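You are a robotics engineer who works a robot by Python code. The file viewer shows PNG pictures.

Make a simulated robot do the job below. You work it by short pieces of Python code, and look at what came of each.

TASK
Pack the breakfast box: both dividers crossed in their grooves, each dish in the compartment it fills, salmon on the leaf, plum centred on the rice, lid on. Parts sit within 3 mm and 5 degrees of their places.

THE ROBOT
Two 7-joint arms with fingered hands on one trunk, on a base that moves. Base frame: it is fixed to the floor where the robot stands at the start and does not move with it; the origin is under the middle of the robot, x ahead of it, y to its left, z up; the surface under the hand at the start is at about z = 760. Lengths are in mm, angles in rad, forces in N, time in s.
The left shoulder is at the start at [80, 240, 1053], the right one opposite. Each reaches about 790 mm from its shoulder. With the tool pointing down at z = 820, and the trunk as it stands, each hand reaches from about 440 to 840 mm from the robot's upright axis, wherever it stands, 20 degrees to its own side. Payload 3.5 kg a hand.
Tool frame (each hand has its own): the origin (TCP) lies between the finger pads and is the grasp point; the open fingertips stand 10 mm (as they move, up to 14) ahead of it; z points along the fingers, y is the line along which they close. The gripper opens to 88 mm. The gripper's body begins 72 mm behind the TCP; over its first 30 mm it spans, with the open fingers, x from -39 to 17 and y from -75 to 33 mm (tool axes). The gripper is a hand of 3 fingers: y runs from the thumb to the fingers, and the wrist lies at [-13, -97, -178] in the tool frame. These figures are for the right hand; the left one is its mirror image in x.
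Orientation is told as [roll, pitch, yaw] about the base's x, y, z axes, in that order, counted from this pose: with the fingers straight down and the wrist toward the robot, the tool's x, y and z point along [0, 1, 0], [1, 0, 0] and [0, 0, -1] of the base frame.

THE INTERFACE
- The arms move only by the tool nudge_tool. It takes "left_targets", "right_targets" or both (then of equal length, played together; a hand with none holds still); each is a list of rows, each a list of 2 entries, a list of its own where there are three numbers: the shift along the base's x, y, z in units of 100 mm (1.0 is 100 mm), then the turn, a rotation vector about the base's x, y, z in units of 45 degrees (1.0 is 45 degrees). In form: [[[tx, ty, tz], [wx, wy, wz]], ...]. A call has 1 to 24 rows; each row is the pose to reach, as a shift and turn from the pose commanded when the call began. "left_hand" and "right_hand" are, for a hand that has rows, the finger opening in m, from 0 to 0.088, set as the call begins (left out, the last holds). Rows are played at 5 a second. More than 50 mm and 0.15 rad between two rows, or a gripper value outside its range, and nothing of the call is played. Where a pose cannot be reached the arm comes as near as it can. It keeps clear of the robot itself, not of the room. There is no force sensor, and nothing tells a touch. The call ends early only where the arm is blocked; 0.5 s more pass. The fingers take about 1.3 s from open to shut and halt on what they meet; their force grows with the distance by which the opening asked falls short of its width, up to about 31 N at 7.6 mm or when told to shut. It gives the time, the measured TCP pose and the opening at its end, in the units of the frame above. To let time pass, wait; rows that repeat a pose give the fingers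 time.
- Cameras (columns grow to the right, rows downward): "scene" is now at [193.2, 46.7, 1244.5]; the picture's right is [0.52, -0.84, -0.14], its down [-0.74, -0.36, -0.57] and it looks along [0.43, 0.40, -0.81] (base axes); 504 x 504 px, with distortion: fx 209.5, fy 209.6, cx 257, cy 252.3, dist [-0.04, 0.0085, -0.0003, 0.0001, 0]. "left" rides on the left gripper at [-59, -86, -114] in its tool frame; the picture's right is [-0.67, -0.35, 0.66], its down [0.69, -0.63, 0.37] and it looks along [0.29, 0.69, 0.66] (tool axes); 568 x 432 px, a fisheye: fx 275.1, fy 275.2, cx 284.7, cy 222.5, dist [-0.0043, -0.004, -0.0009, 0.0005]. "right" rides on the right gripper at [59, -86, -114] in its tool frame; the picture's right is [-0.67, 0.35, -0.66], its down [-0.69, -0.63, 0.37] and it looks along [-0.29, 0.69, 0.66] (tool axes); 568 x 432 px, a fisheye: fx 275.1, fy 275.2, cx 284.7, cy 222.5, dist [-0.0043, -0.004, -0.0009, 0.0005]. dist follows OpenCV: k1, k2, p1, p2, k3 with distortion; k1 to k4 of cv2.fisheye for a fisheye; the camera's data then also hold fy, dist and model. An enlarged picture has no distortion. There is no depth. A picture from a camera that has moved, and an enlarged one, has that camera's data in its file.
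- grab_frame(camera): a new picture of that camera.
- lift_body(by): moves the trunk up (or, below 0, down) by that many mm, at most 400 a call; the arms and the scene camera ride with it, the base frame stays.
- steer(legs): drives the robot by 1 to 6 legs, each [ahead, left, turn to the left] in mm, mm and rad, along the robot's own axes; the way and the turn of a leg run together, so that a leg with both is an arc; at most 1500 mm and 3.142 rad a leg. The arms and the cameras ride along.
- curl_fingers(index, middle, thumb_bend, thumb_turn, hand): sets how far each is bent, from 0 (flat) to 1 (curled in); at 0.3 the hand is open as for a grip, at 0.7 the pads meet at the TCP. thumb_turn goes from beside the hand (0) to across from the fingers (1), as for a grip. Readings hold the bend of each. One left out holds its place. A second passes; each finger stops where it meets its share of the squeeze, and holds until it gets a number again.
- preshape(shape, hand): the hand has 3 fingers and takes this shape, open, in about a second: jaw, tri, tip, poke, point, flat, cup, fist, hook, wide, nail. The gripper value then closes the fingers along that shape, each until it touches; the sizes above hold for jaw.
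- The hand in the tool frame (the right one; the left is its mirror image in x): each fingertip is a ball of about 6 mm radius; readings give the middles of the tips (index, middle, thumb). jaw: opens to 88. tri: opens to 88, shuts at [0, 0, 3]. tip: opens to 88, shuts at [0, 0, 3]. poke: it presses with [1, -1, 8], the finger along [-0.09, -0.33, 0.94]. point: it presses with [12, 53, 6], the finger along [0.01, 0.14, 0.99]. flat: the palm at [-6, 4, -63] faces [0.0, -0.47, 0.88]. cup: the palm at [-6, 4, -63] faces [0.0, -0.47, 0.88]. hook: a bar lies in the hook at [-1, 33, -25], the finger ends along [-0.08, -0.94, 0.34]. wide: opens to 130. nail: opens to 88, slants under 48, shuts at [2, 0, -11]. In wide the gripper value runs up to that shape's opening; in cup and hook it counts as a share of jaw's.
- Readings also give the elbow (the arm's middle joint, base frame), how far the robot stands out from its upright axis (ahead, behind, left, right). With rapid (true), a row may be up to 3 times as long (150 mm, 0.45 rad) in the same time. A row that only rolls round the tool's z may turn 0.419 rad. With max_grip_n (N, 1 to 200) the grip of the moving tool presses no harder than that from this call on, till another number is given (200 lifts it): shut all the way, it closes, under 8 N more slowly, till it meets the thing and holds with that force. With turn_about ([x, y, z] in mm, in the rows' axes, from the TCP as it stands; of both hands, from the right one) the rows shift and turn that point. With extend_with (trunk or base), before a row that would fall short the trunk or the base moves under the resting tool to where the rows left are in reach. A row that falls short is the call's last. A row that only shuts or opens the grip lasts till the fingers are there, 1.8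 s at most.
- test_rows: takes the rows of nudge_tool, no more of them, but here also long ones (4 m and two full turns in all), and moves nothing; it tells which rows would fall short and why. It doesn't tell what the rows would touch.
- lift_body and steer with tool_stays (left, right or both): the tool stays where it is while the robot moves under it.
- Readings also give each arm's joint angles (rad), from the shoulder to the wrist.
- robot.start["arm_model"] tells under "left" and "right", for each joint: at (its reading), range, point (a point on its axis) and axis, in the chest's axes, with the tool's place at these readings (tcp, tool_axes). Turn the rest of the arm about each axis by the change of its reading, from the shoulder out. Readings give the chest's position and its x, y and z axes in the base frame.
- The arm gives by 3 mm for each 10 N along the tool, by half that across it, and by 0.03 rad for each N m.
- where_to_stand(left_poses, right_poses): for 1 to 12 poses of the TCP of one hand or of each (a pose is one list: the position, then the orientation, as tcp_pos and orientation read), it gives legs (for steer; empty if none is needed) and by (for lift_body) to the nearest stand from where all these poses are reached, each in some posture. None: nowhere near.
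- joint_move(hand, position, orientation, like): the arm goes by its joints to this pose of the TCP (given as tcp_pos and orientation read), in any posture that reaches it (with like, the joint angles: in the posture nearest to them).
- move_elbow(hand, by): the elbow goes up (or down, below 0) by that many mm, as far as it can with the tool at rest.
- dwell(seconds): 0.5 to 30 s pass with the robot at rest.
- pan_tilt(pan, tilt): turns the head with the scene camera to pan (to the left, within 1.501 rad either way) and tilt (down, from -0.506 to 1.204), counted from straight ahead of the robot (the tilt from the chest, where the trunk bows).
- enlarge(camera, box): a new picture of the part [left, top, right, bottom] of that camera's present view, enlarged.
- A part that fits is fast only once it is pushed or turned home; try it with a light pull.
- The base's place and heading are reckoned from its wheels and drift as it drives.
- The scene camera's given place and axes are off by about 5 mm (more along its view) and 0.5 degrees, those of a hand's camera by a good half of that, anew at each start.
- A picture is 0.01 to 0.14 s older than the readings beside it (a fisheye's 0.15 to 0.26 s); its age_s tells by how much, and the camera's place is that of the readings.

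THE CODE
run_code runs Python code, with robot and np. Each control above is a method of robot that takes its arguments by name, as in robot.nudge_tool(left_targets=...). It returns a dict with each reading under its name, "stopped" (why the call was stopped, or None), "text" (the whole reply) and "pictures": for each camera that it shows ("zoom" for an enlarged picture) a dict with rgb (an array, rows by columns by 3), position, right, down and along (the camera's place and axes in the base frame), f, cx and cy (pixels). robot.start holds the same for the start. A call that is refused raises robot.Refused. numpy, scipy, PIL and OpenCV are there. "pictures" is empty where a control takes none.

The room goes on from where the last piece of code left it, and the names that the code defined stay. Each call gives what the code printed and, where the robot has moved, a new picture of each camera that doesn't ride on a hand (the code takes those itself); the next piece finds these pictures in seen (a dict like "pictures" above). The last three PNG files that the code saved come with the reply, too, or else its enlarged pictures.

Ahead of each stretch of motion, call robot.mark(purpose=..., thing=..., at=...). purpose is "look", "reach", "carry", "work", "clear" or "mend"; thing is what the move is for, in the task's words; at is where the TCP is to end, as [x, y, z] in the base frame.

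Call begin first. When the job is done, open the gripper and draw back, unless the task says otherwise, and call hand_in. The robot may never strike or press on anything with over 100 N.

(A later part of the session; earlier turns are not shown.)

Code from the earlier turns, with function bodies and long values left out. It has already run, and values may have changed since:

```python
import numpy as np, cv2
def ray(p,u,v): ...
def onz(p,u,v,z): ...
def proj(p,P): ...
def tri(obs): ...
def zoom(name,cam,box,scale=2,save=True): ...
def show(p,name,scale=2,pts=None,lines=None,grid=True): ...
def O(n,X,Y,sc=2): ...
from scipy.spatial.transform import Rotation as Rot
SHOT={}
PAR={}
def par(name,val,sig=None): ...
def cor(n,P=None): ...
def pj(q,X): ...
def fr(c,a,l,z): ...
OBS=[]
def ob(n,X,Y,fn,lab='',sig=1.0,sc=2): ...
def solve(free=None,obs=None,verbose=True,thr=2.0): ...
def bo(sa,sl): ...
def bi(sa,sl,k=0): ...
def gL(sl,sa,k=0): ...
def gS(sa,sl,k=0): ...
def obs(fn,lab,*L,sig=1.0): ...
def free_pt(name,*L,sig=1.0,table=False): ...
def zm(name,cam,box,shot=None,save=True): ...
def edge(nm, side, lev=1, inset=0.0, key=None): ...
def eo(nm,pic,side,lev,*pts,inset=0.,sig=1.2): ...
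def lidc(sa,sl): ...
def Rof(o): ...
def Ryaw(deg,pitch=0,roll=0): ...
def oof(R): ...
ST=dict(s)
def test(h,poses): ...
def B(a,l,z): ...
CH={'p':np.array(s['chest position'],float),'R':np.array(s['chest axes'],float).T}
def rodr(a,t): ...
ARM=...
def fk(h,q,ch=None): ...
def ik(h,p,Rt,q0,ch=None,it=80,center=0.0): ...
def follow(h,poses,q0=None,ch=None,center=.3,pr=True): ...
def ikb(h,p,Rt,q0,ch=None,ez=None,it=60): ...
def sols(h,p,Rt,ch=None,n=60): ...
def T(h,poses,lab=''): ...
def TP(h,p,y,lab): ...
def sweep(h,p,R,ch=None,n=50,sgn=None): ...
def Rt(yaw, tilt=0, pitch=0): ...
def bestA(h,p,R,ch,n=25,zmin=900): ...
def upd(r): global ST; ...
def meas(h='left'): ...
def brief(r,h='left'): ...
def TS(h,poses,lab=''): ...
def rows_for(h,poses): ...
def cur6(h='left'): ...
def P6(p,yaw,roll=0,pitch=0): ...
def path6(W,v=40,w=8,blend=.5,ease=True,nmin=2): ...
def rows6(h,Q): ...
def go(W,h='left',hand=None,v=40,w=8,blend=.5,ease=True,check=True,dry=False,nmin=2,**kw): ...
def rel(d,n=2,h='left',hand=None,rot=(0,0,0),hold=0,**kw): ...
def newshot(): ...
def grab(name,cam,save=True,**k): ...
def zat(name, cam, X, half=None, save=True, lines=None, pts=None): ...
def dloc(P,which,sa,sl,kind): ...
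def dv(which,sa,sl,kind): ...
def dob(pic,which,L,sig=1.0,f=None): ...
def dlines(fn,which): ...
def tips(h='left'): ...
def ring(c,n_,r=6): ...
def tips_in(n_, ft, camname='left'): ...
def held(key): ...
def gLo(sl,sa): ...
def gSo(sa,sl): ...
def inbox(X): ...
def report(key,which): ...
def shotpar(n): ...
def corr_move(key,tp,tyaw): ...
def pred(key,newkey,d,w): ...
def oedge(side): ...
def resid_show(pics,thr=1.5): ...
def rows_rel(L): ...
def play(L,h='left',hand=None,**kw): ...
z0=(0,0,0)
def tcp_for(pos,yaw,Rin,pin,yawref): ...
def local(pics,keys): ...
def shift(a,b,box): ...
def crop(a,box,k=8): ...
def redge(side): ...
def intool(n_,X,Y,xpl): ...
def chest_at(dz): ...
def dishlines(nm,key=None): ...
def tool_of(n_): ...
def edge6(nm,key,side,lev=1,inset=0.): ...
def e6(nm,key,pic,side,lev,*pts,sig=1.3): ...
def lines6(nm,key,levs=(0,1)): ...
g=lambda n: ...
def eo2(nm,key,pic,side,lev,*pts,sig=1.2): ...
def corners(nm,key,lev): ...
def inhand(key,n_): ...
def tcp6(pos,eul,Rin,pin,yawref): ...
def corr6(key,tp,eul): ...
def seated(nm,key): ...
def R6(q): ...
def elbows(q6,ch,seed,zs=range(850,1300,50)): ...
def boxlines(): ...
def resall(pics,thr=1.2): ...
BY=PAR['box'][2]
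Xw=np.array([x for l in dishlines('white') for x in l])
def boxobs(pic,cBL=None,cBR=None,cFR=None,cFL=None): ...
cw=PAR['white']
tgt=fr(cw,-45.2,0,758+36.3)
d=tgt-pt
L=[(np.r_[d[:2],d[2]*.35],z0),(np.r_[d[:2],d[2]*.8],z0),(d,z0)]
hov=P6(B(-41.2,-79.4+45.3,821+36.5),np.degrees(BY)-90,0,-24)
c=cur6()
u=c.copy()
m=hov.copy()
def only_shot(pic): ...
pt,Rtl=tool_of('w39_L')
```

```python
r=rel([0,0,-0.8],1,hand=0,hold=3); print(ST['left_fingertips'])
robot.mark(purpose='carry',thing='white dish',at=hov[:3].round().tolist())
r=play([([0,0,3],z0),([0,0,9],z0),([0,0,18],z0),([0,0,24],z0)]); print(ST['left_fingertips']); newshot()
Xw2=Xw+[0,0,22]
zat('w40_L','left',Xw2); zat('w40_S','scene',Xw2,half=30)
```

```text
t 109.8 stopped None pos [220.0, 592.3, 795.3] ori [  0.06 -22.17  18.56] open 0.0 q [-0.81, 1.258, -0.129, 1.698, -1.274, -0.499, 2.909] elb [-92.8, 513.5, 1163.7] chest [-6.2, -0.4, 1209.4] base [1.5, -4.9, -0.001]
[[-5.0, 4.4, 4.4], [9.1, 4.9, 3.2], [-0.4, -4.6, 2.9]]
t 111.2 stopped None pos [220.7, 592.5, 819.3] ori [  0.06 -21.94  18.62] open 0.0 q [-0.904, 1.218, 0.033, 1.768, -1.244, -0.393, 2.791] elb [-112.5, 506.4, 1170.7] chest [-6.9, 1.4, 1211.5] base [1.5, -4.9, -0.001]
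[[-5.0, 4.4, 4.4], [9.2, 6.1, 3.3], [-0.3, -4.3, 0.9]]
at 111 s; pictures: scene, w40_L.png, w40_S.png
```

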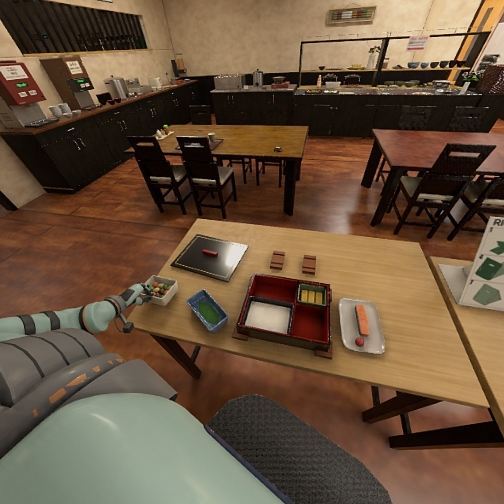

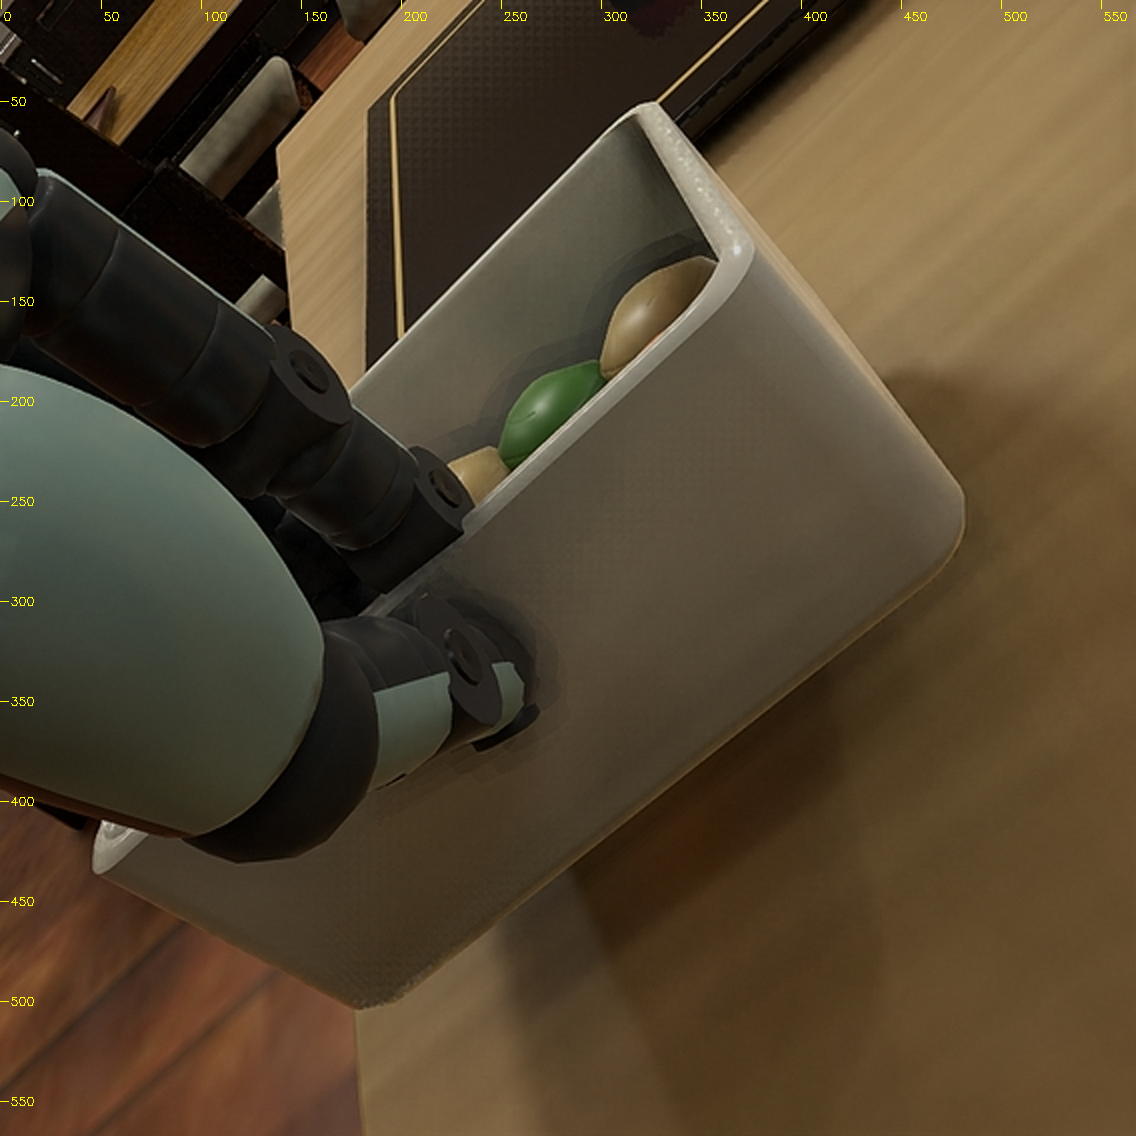

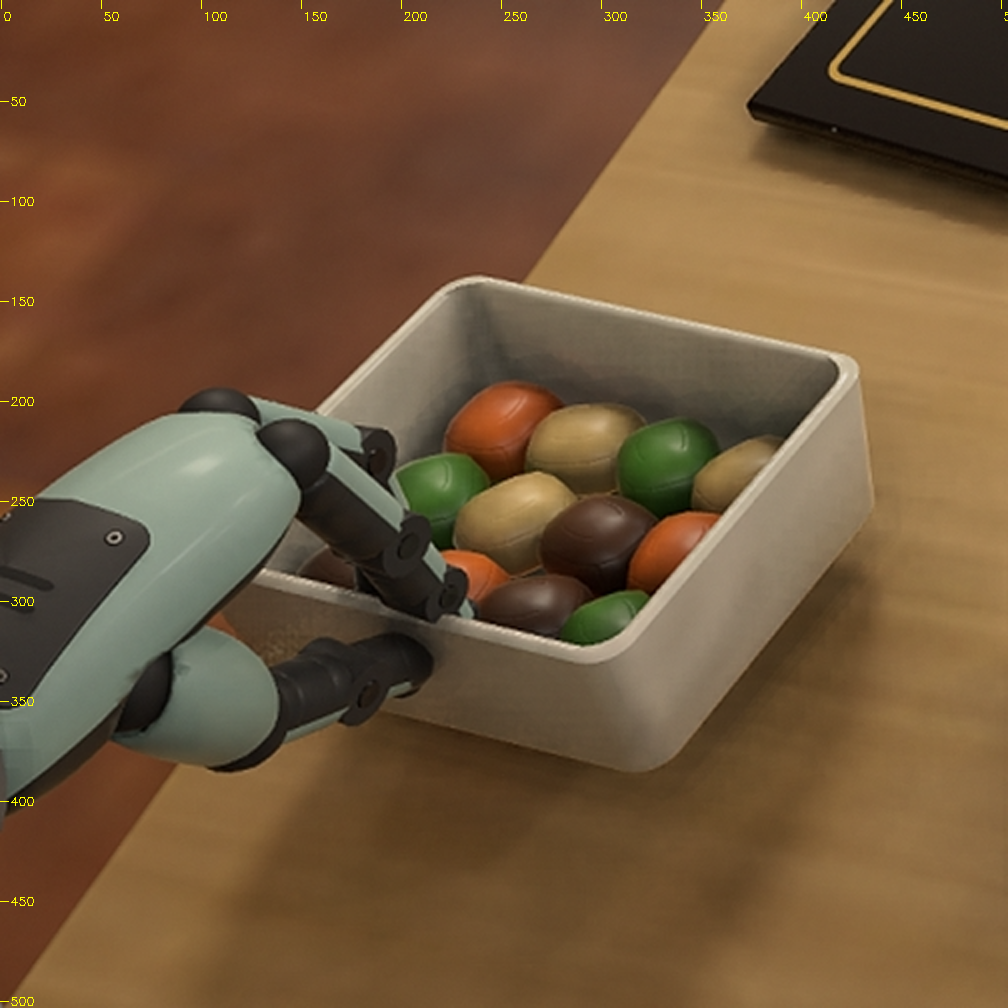

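```python
par('w40',[cw[0],cw[1],776,cw[2],.1,0],[6,6,8,.08,.15,.08])
e6('white','w40','w40_L','B',1,(370,371),(610,127))
e6('white','w40','w40_L','R',1,(672,122),(745,232),sig=2)
e6('white','w40','w40_L','F',1,(700,326),(500,506),sig=2)
e6('white','w40','w40_L','F',0,(920,589),(440,965))
e6('white','w40','w40_S','B',1,(500,278),(830,349))
e6('white','w40','w40_S','L',1,(430,297),(325,403))
e6('white','w40','w40_S','R',1,(850,388),(630,640))
e6('white','w40','w40_S','F',1,(270,583),(350,604),(480,638),(560,658),sig=1.6)
e6('white','w40','w40_S','F',0,(400,714),(600,766))
e6('white','w40','w40_S','R',0,(860,530),(690,738))
local(['w40_L','w40_S'],['w40']); resall(['w40_L','w40_S']); print(np.degrees(PAR['w40'][3:]))
RinW,pinW=inhand('w40','w40_L'); print('TCP in dish',-RinW.T@pinW, 'tips',(np.array(ST['left_fingertips'])-pinW)@RinW)
print(corners('white','w40',0))
show(cor('w40_L'),'o1',2,lines=lines6('white','w40'));show(cor('w40_S'),'o2',2,lines=lines6('white','w40'))
```

```text
w40 [258.0054, 605.7259, 776.7798, 0.2819, 0.1648, -0.0089] [0.942, 0.99, 1.042, 0.006, 0.005, 0.006]
sh_scene40 [0.1164, -0.0529, -0.0454, 0.0003, 0.0001, 0.0001] [0.565, 0.553, 0.588, 0.001, 0.001, 0.001]
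sh_left40 [-0.0739, 0.3219, 0.1818, -0.0005, 0.0003, -0.0002] [0.758, 0.868, 0.893, 0.001, 0.001, 0.001]
  r w40_L whiteF1 (700, 326) [1.9]
  r w40_S whiteB1 (500, 278) [1.5]
  r w40_S whiteL1 (325, 403) [-1.4]
  r w40_S whiteF1 (270, 583) [-1.3]
[16.15  9.44 -0.51]
TCP in dish [-46.85  -1.92  35.49] tips [[-40.6   -6.65  33.99]
 [-40.33   7.57  35.85]
 [-50.04  -2.35  32.49]]
[[284.19 665.94 769.86]
 [312.46 568.87 770.75]
 [203.71 642.64 783.8 ]
 [231.97 545.56 784.69]]
at 111 s; pictures: o1.png, o2.png
```

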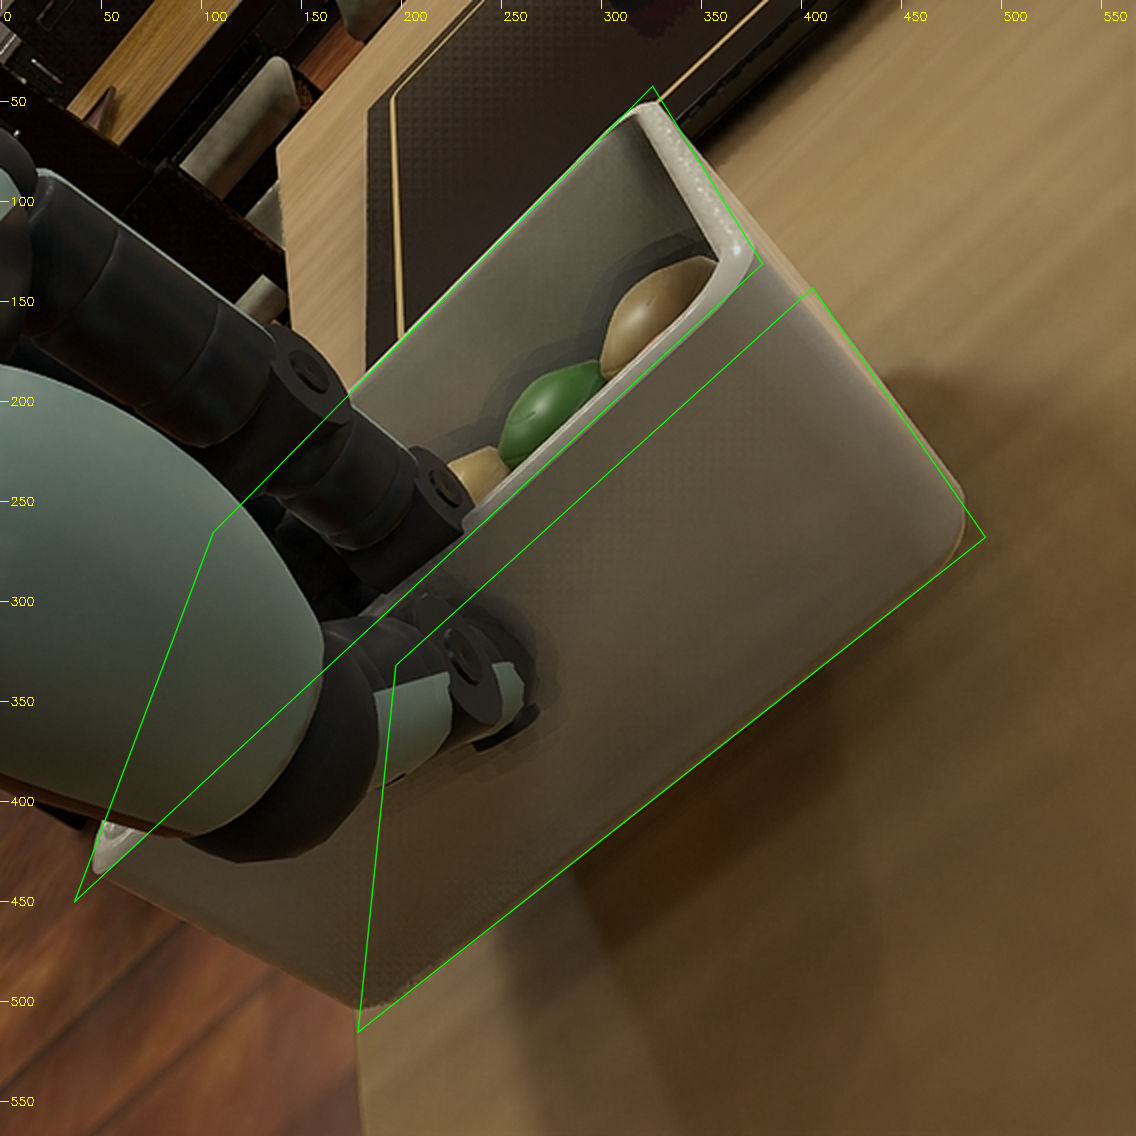

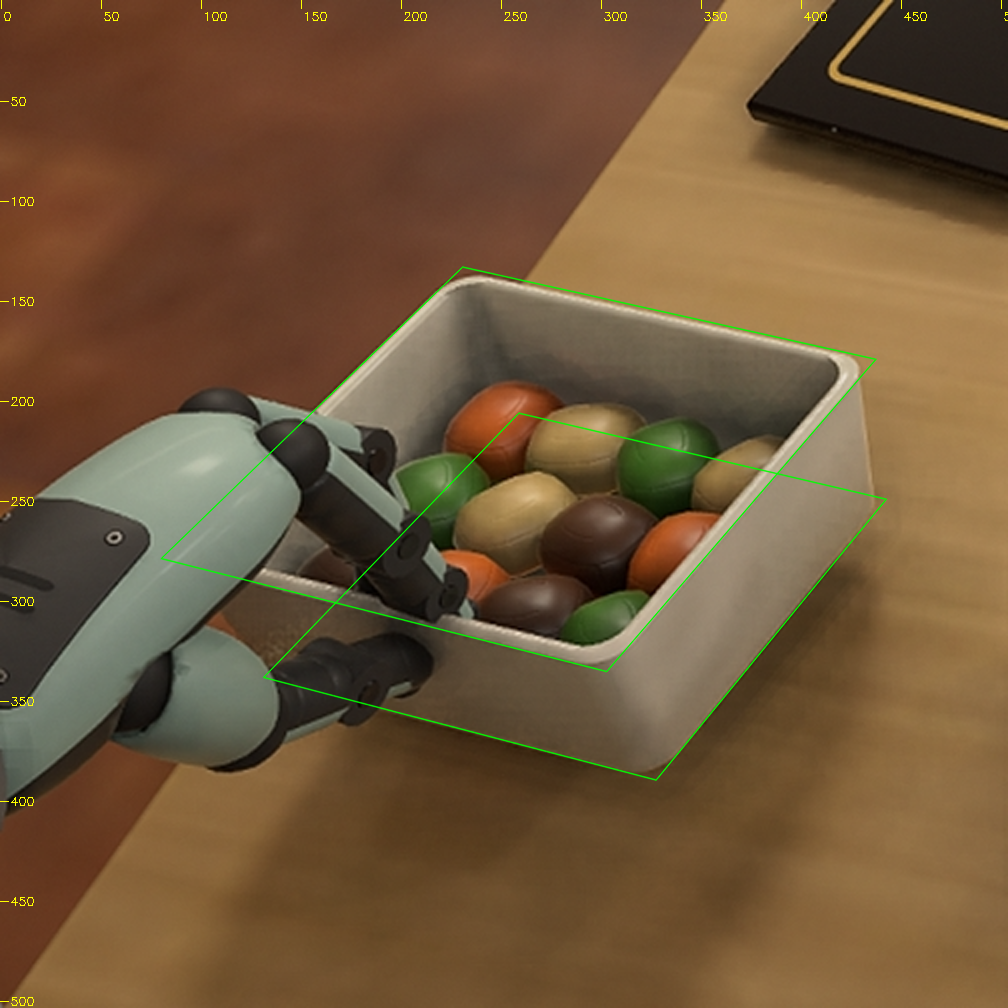

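```python
hovW=tcp6(B(-41.2,-79.4,823),[BY-np.pi/2,np.radians(-0.5),0],RinW,pinW,-70); print(hovW)
c=cur6(); u=c.copy(); u[2]=876; u[4]=-29; u[:2]+=(hovW[:2]-c[:2])*.04; m=hovW.copy(); m[2]=878
endW=hovW.copy(); endW[2]-=45
elbows(endW,CH,[0.19,0.55,-0.31,1.69,-1.3,-2.0,2.3],zs=range(850,1150,50))
go([u,m,hovW],v=33,w=5.5,blend=[(.7,.15),(.15,.9)],dry=True)
```

```text
[408.95 137.98 858.08   0.15 -31.73 -68.23]
    [ 0.14  0.55 -0.32  1.64 -1.76  1.03  1.56] [ 83. 390. 950.] marg 0.87
    [ 0.28  0.82 -0.67  1.65 -1.28  0.67  1.54] [ 118.  443. 1000.] marg 0.86
    [ 0.5   0.99 -1.04  1.66 -0.64  0.44  1.2 ] [ 160.  467. 1050.] marg 0.85
    [ 0.8   1.06 -1.48  1.67  0.28  0.41  0.46] [ 208.  468. 1100.] marg 0.84
20 rows every row is in reach
left fingertips at the last pose, as now bent (base frame): [[406.0, 131.0, 857.0], [420.0, 135.0, 859.0], [407.0, 141.0, 855.0]]
[[222.3 588.7 831.2   0.1 -23.4  18.6]
 [226.8 577.7 853.2   0.1 -26.2  17.8]
 [237.  553.2 869.5   0.1 -28.3  14. ]
 [248.4 525.5 875.5   0.1 -29.2   8.9]
 [259.4 498.9 876.3   0.1 -29.5   3.6]
 [270.4 472.6 876.5   0.1 -29.6  -1.6]
 [281.3 446.2 876.6   0.1 -29.8  -6.9]
 [292.2 419.8 876.7   0.1 -30.  -12.1]
 [303.1 393.5 876.8   0.1 -30.1 -17.4]
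 [314.1 367.1 876.9   0.1 -30.3 -22.6]
 [325.  340.7 877.1   0.1 -30.5 -27.9]
 [335.9 314.4 877.2   0.1 -30.6 -33.1]
 [346.8 288.  877.3   0.1 -30.8 -38.4]
 [357.7 261.6 877.4   0.1 -31.  -43.6]
 [368.7 235.2 877.6   0.1 -31.1 -48.9]
 [379.6 208.9 877.7   0.1 -31.3 -54.1]
 [390.5 182.5 877.2   0.1 -31.4 -59.4]
 [401.4 156.1 873.9   0.1 -31.6 -64.6]
 [407.8 140.8 866.7   0.2 -31.7 -67.7]
 [408.9 138.  858.1   0.2 -31.7 -68.2]]
at 111 s; pictures: scene
```

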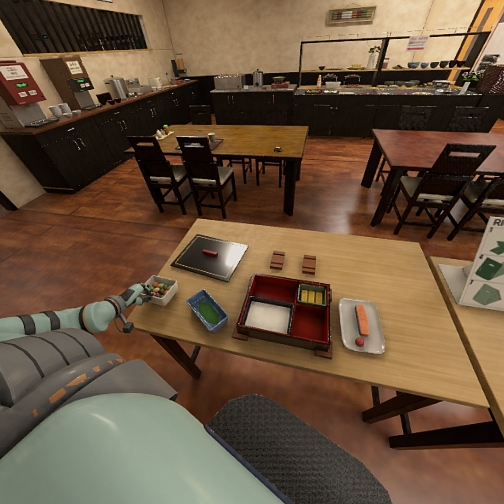

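```python
robot.mark(purpose='carry',thing='white dish',at=endW[:3].round().tolist())
r=go([u,m,hovW],v=33,w=5.5,blend=[(.7,.15),(.15,.9)]); print(ST['left_fingertips']); newshot()
def pred(key,Rin,pin,sig=(4,4,4,.05,.05,.05)):
    pt,Rt_=meas(); par(key,np.r_[pt+Rt_@pin,Rot.from_matrix(Rt_@Rin).as_euler('ZYX')],list(sig))
pred('w41',RinW,pinW)
Xa=np.r_[corners('white','w41',0),corners('white','w41',1)]
zat('w41_L','left',np.r_[Xa,[B(-107,-137,815),B(-107,-28,815),B(18,-28,796)]])
zm('w41_S','scene',[235,258,345,368],save=False); show(cor('w41_S'),'w41_S',2)
```

```text
20 rows; err [-0.25  0.22  0.22  0.3   0.1  -0.06]
t 116.7 stopped None pos [408.7, 138.2, 858.3] ori [  0.46 -31.63 -68.3 ] open 0.0 q [0.26, 0.878, -0.579, 1.829, -1.449, 0.681, 1.78] elb [113.4, 455.8, 1010.8] chest [-4.7, -0.0, 1208.3] base [1.5, -4.9, -0.001]
[[-5.0, 4.4, 4.4], [8.5, 4.6, 2.4], [-0.3, -4.3, 0.9]]
at 117 s; pictures: scene, w41_L.png, w41_S.png
```

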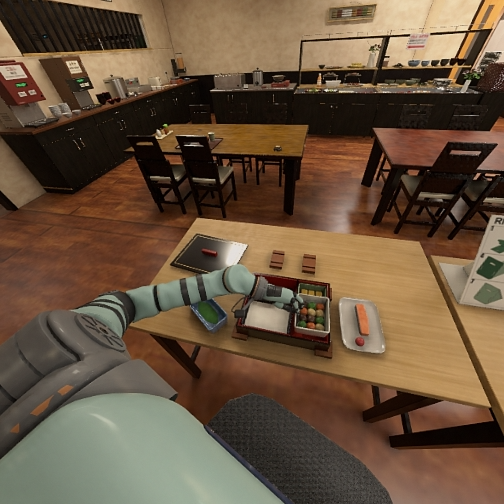

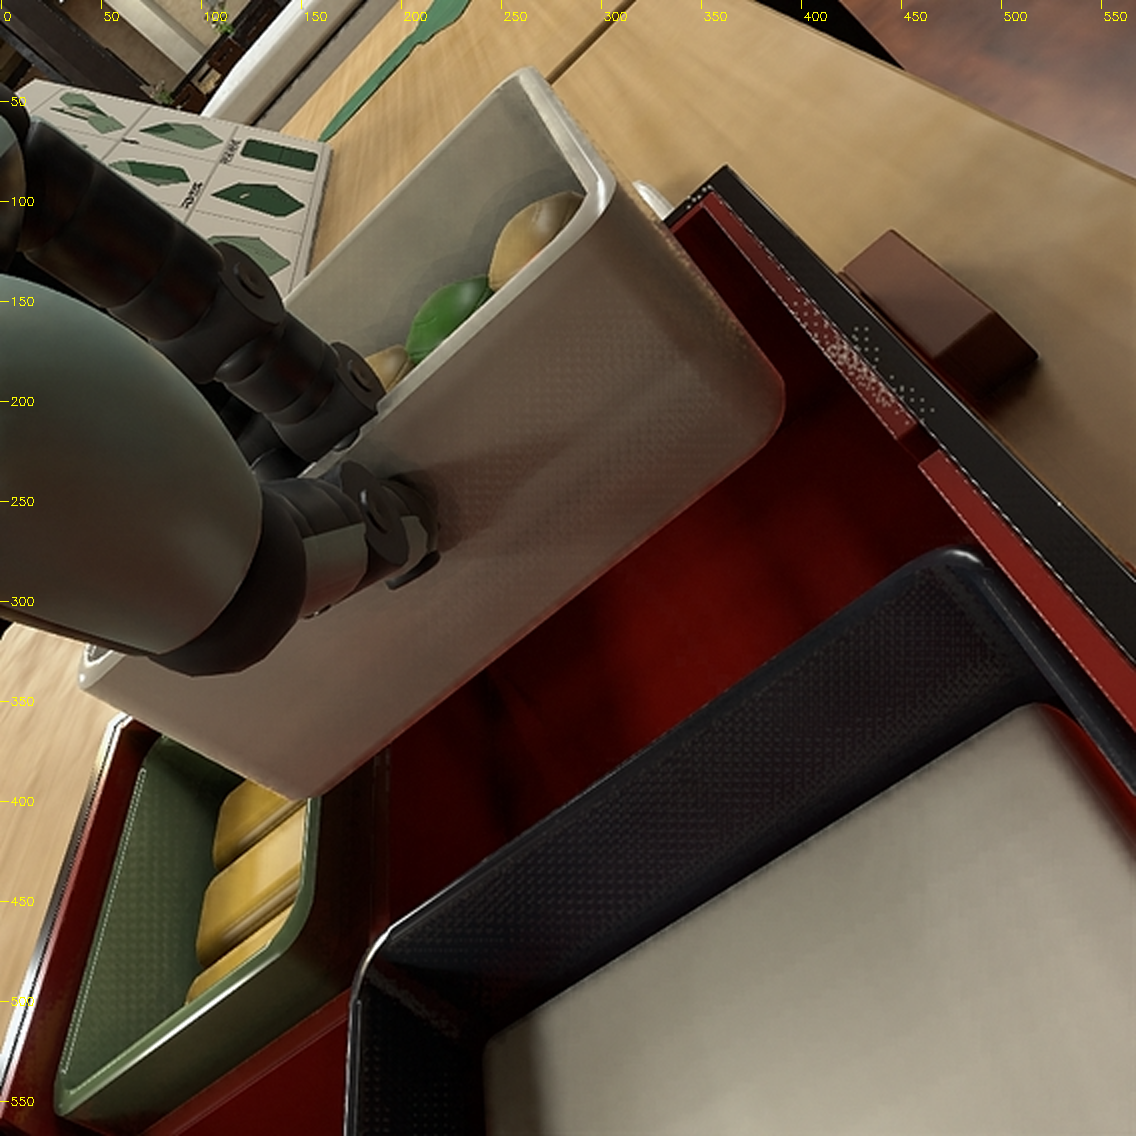

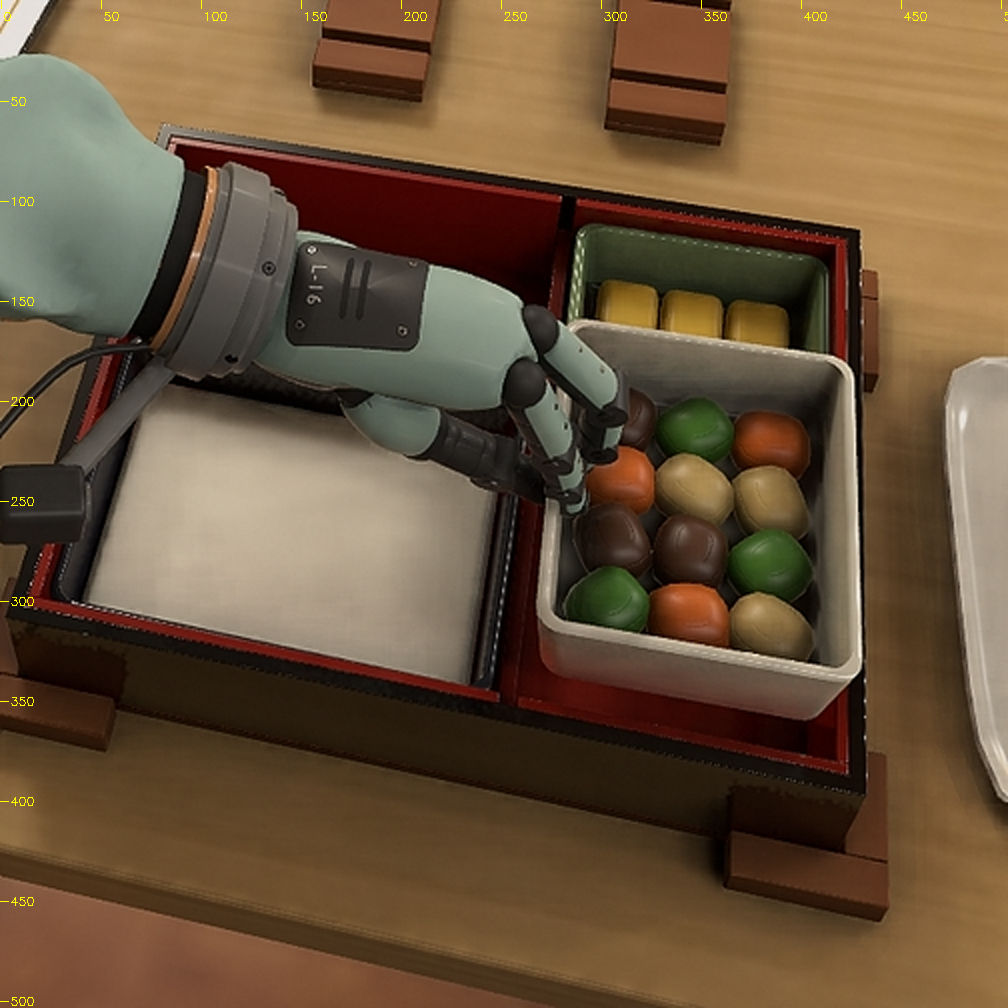

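```python
ob('w41_L',726,166,bo(-1,-1),'boFR'); ob('w41_L',897,438,gS(-1,-1),'gS',2); ob('w41_L',919,466,gS(-1,1),'gS',1.5)
for x,y in [(1060,503),(1130,571)]: ob('w41_L',x,y,oedge('F'),'oF',1.5)
for x,y in [(100,760),(20,1010)]: ob('w41_L',x,y,oedge('B'),'oB',2)
er=seated('rice','riceF')
e6('white','w41','w41_L','B',1,(300,279),(500,86))
e6('white','w41','w41_L','R',1,(545,85),(605,170),sig=2)
e6('white','w41','w41_L','F',1,(570,250),(420,385),sig=2)
e6('white','w41','w41_L','F',0,(740,468),(350,778))
boxobs('w41_S',(160,124),(860,230),(866,795),(5,615))
e6('white','w41','w41_S','L',1,(600,320),(820,353))
e6('white','w41','w41_S','B',1,(857,390),(861,650))
e6('white','w41','w41_S','R',1,(580,634),(820,677))
e6('white','w41','w41_S','F',1,(541,540),(537,600))
e6('white','w41','w41_S','R',0,(580,682),(790,716))
local(['w41_L','w41_S'],['w41']); resall(['w41_L','w41_S']); print(inbox(PAR['w41'][:3]),np.degrees(PAR['w41'][3:]))
RinW,pinW=inhand('w41','w41_L'); print('TCP in dish',-RinW.T@pinW, 'tips',(np.array(ST['left_fingertips'])-pinW)@RinW)
rl=[list(er(s)(PAR)) for s in 'BFLR']
show(cor('w41_L'),'o1',2,lines=lines6('white','w41')+boxlines()+rl);show(cor('w41_S'),'o2',2,lines=lines6('white','w41')+boxlines()+rl)
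```

```text
res w41_L gS [-0.31  1.6 ]
w41 [427.0907, 94.6309, 822.4093, -1.2186, -0.011, 0.0077] [0.481, 0.591, 0.432, 0.007, 0.007, 0.007]
sh_scene41 [0.1435, 0.0207, 0.0098, -0.0001, 0.0003, -0.0003] [0.481, 0.475, 0.538, 0.001, 0.001, 0.001]
sh_left41 [0.3773, 1.6773, 0.2116, -0.0, 0.0005, 0.0004] [0.433, 0.315, 0.629, 0.001, 0.001, 0.001]
  r w41_L gS (897, 438) [-0.3  1.6]
  r w41_L whiteB1 (300, 279) [-2.2]
  r w41_L whiteB1 (500, 86) [1.2]
  r w41_L whiteR1 (545, 85) [1.4]
  r w41_L whiteF1 (420, 385) [-1.3]
  r w41_S whiteR0 (580, 682) [-2.]
[-40.38 -79.15 822.41] [-69.82  -0.63   0.44]
TCP in dish [-46.69  -1.55  36.85] tips [[-40.51  -6.37  35.33]
 [-41.77   7.1   37.15]
 [-49.91  -1.95  33.87]]
at 117 s; pictures: o1.png, o2.png
```

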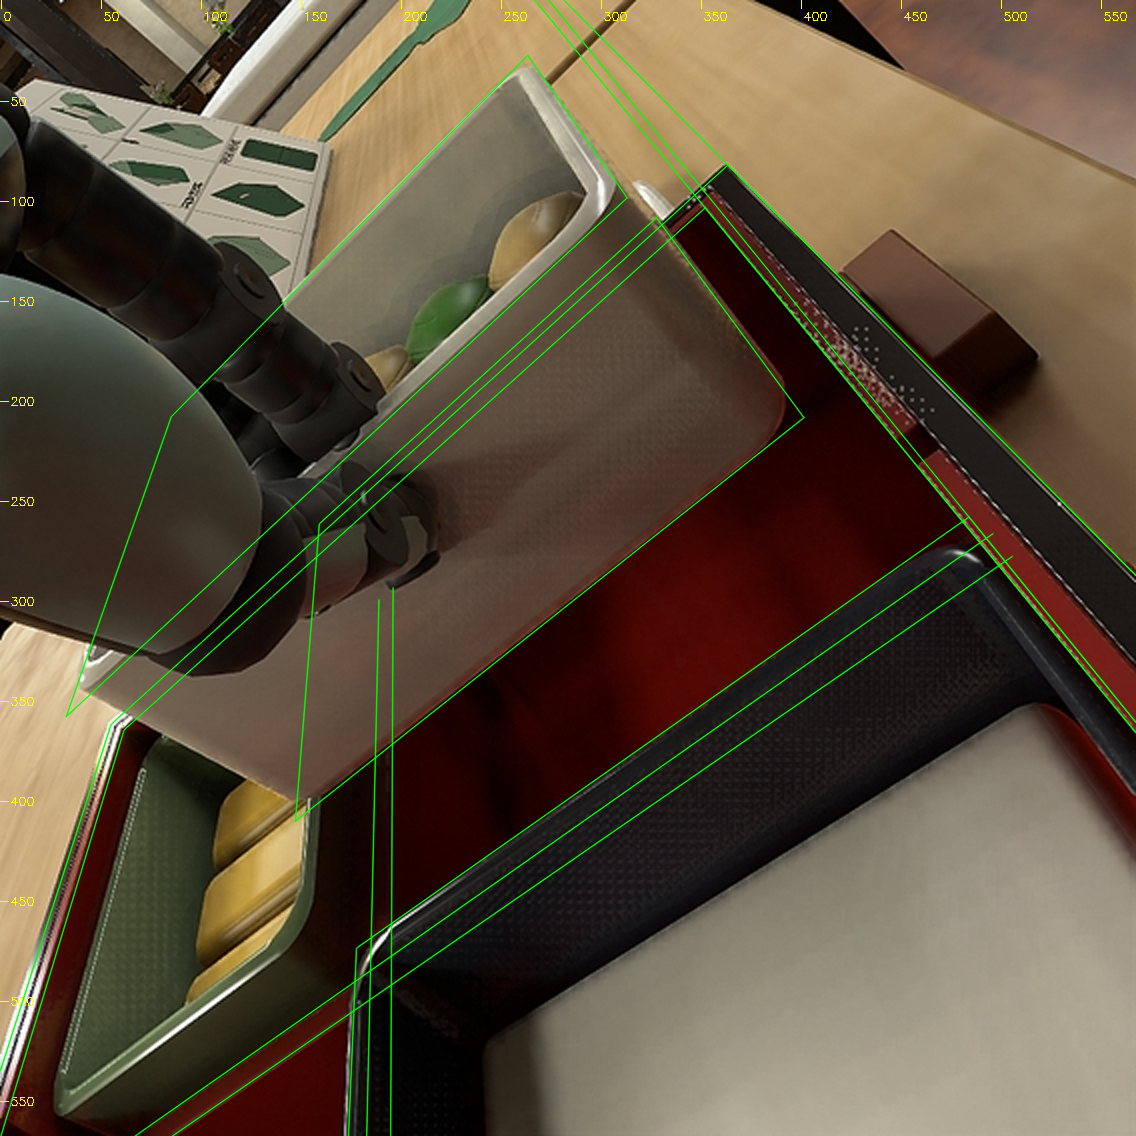

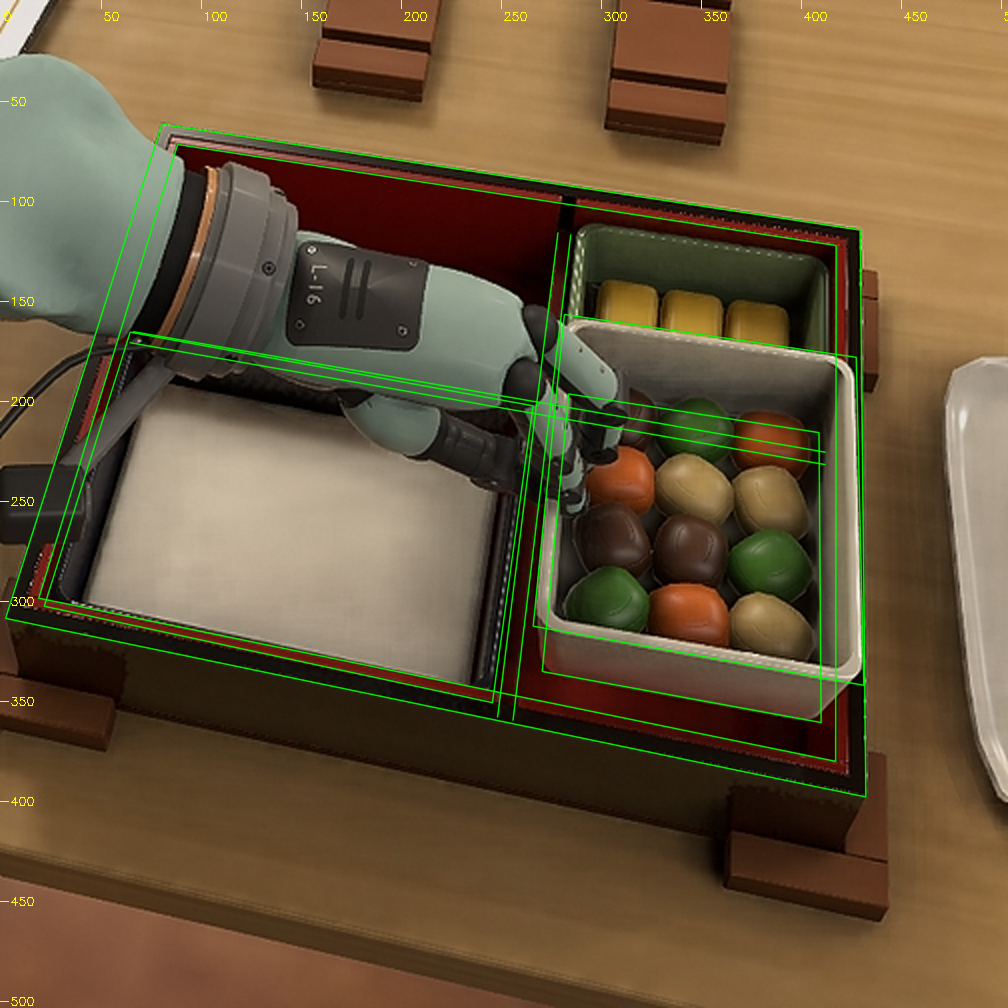

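```python
d,w=corr6('w41',B(-41.2,-79.2,822.4),[BY-np.pi/2,np.radians(0.8),0]); print(d,w)
dz=-(822.4-779.0)
L=[(d*.6+[0,0,-4],w*.6),(d+[0,0,-13],w),(d+[0,0,-24],w),(d+[0,0,-34],w),(d+[0,0,-40],w),(d+[0,0,dz],w)]
print(robot.test_rows(left_targets=rows_rel(L))['text'])
robot.mark(purpose='carry',thing='white dish',at=(meas()[0]+L[-1][0]).round().tolist())
r=play(L); newshot(); print(ST['left_fingertips'])
pred('w42',RinW,pinW); print(inbox(PAR['w42'][:3]),np.degrees(PAR['w42'][3:]))
Xa=np.r_[corners('white','w42',1)]
zat('w42_L','left',np.r_[Xa,[B(-107,-137,815),B(-107,-28,815),B(18,-28,796)]])
zm('w42_S','scene',[268,285,345,362],save=False); show(cor('w42_S'),'w42_S',2)
```

```text
[ 0.43 -0.83  1.18] [ 1.2   0.9  -0.81]
every row is in reach
left fingertips at the last pose, as now bent (base frame): [[406.0, 130.0, 815.0], [419.0, 135.0, 816.0], [408.0, 141.0, 813.0]]
t 118.2 stopped None pos [408.7, 135.6, 817.2] ori [ -0.4  -30.6  -68.98] open 0.0 q [0.264, 0.806, -0.611, 1.695, -1.41, 0.728, 1.625] elb [117.0, 441.5, 994.6] chest [-4.7, -0.1, 1208.3] base [1.5, -4.9, -0.001]
[[-5.0, 4.4, 4.4], [8.5, 4.6, 2.4], [-0.3, -4.3, 0.9]]
[-43.03 -80.91 780.12] [-70.9    0.28  -0.34]
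at 118 s; pictures: scene, w42_L.png, w42_S.png
```

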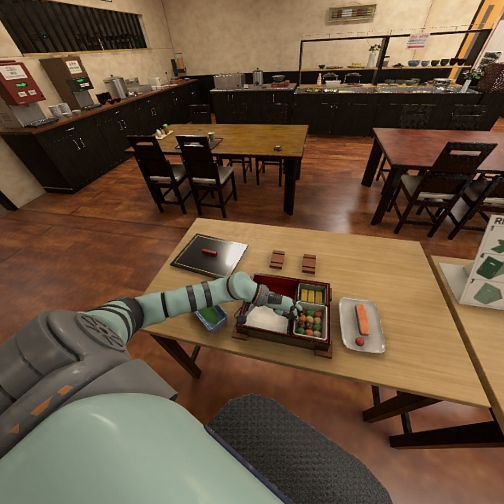

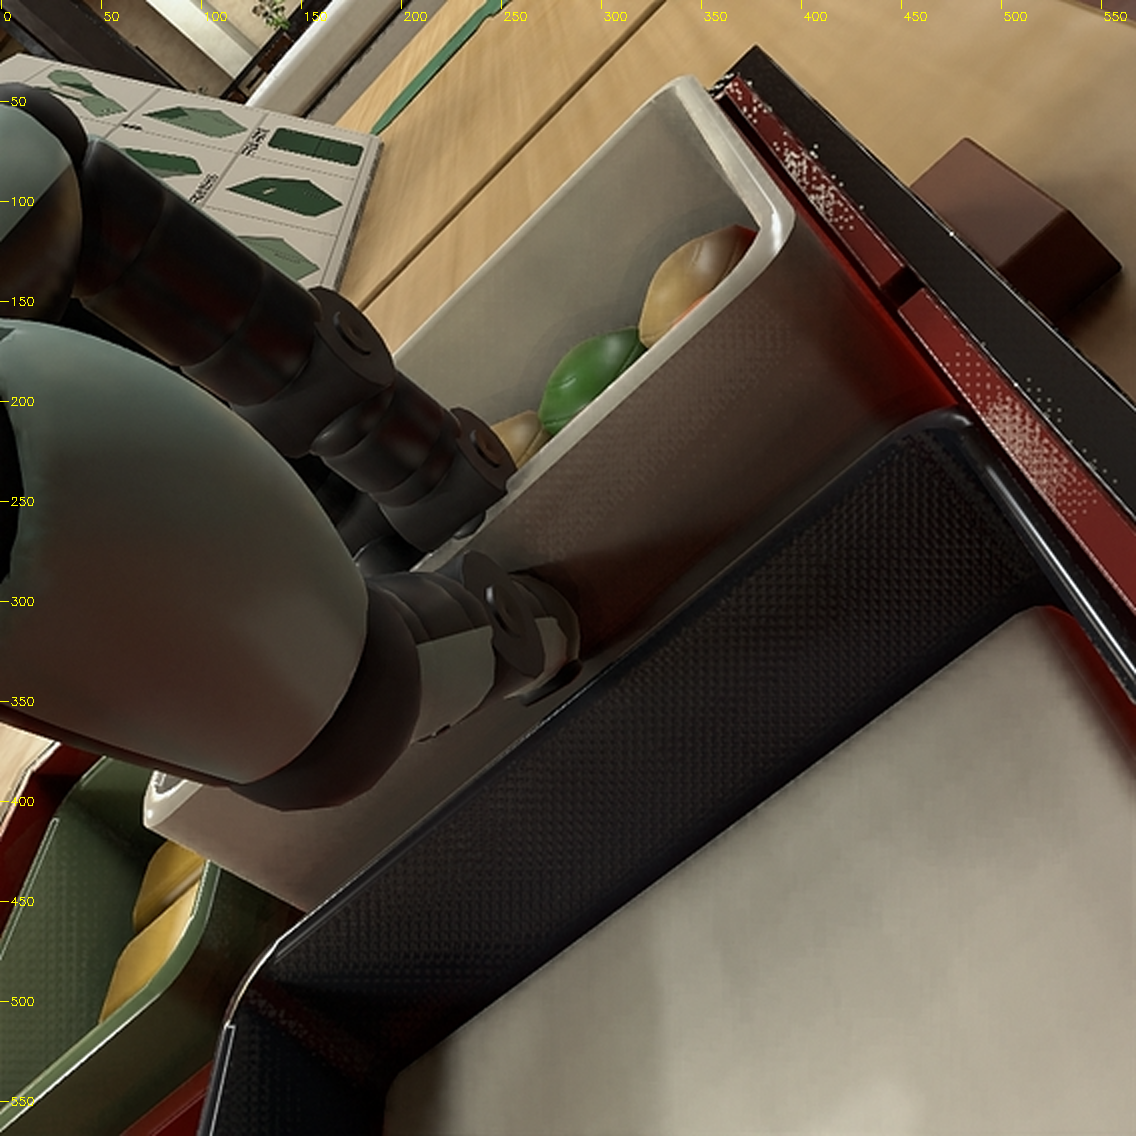

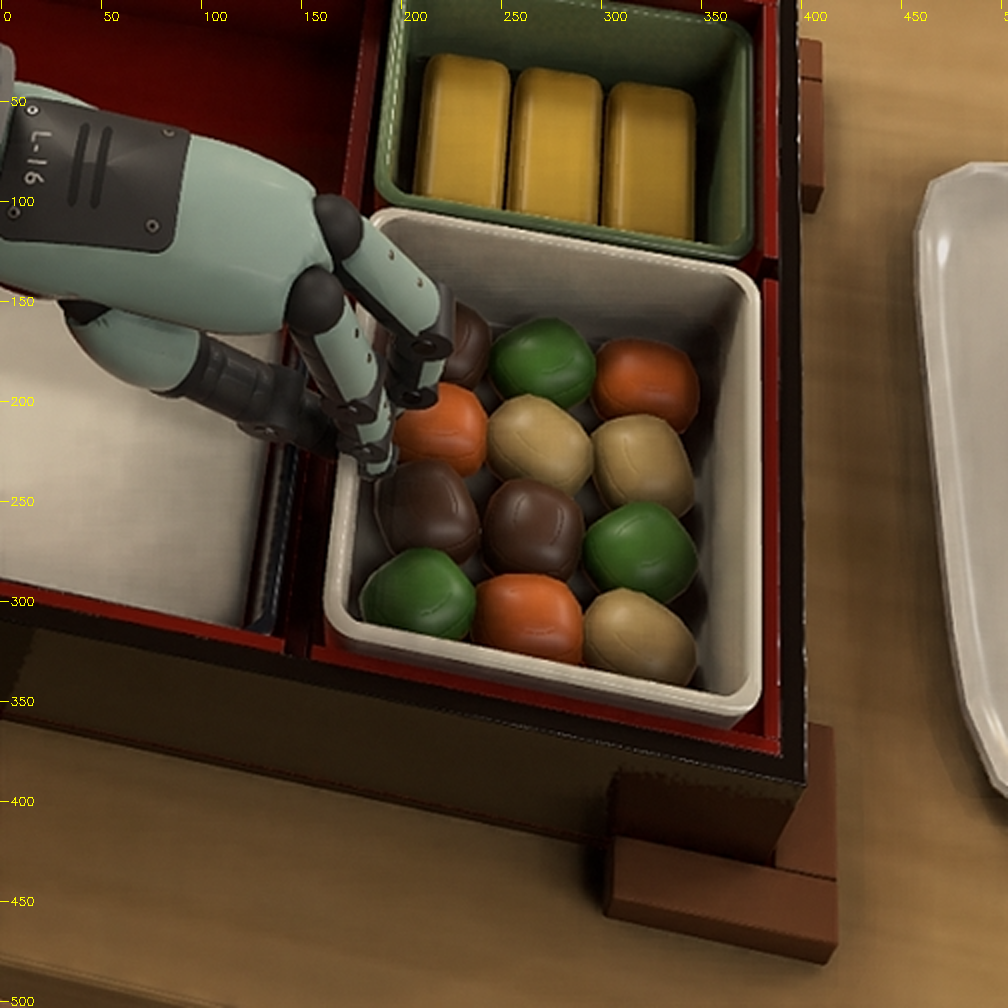

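```python
ob('w42_L',756,45,bo(-1,-1),'boFR'); ob('w42_L',881,286,gS(-1,-1),'gS',2); ob('w42_L',899,311,gS(-1,1),'gS',1.5)
for x,y in [(951,233),(1130,405)]: ob('w42_L',x,y,oedge('F'),'oF',1.5)
for x,y in [(860,461),(560,705),(320,905)]: ob('w42_L',x,y,er('R'),'riceR',2)
e6('white','w42','w42_L','B',1,(400,347),(650,96))
e6('white','w42','w42_L','R',1,(705,92),(785,192),sig=2)
e6('white','w42','w42_L','F',1,(750,287),(540,468),sig=2)
boxobs('w42_S',cFR=(807,785))
for x,y in [(797,100),(802,500)]: ob('w42_S',x,y,oedge('R'),'oR',1.5)
ob('w42_S',310,657,gS(-1,-1),'gS',3); 
for x,y in [(100,640),(500,722)]: ob('w42_S',x,y,oedge('F'),'oF',2)
e6('white','w42','w42_S','L',1,(410,208),(720,264))
e6('white','w42','w42_S','B',1,(762,310),(762,680))
e6('white','w42','w42_S','R',1,(370,645),(710,710))
e6('white','w42','w42_S','F',1,(333,490),(324,600))
local(['w42_L','w42_S'],['w42']); resall(['w42_L','w42_S']); print(inbox(PAR['w42'][:3]),np.degrees(PAR['w42'][3:]))
pt,Rtl=tool_of('w42_L'); print(inbox(pt+Rtl@np.array(ST['left_fingertips'][2])))
show(cor('w42_L'),'o1',2,lines=lines6('white','w42')+boxlines()+rl);show(cor('w42_S'),'o2',2,lines=lines6('white','w42')+boxlines()+rl)
```

```text
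res w42_L gS [-3.51  3.34]
  res w42_L gS [-3.93  2.14]
  res w42_S bo(-1, -1) [-0.88  1.55]
  res w42_S gS [ 1.28 -5.32]
w42 [424.704, 94.1454, 782.0745, -1.2277, 0.0082, -0.002] [0.486, 0.53, 0.431, 0.006, 0.005, 0.008]
sh_scene42 [0.0411, -0.2086, -0.1275, 0.0004, 0.0003, 0.0001] [0.482, 0.495, 0.57, 0.001, 0.001, 0.001]
sh_left42 [-0.7899, 1.0153, 0.3826, 0.0001, -0.0004, -0.0007] [0.42, 0.317, 0.897, 0.001, 0.001, 0.002]
  r w42_L boFR (756, 45) [-1.4 -0.4]
  r w42_L gS (881, 286) [-3.5  3.3]
  r w42_L gS (899, 311) [-3.9  2.1]
  r w42_L oF (1130, 405) [1.7]
  r w42_L riceR (860, 461) [-62.9]
  r w42_L riceR (560, 705) [-256.2]
  r w42_L riceR (320, 905) [-412.2]
  r w42_L whiteR1 (705, 92) [2.9]
  r w42_L whiteF1 (750, 287) [1.7]
  r w42_L whiteF1 (540, 468) [-3.1]
  r w42_S bo(-1, -1) (807, 785) [-0.9  1.6]
  r w42_S gS (310, 657) [ 1.3 -5.3]
  r w42_S oF (500, 722) [-1.4]
  r w42_S whiteL1 (720, 264) [-1.8]
  r w42_S whiteR1 (370, 645) [-1.5]
[-42.79 -78.82 782.07] [-70.34   0.47  -0.11]
[-43.99 -31.41 815.2 ]
at 118 s; pictures: o1.png, o2.png
```

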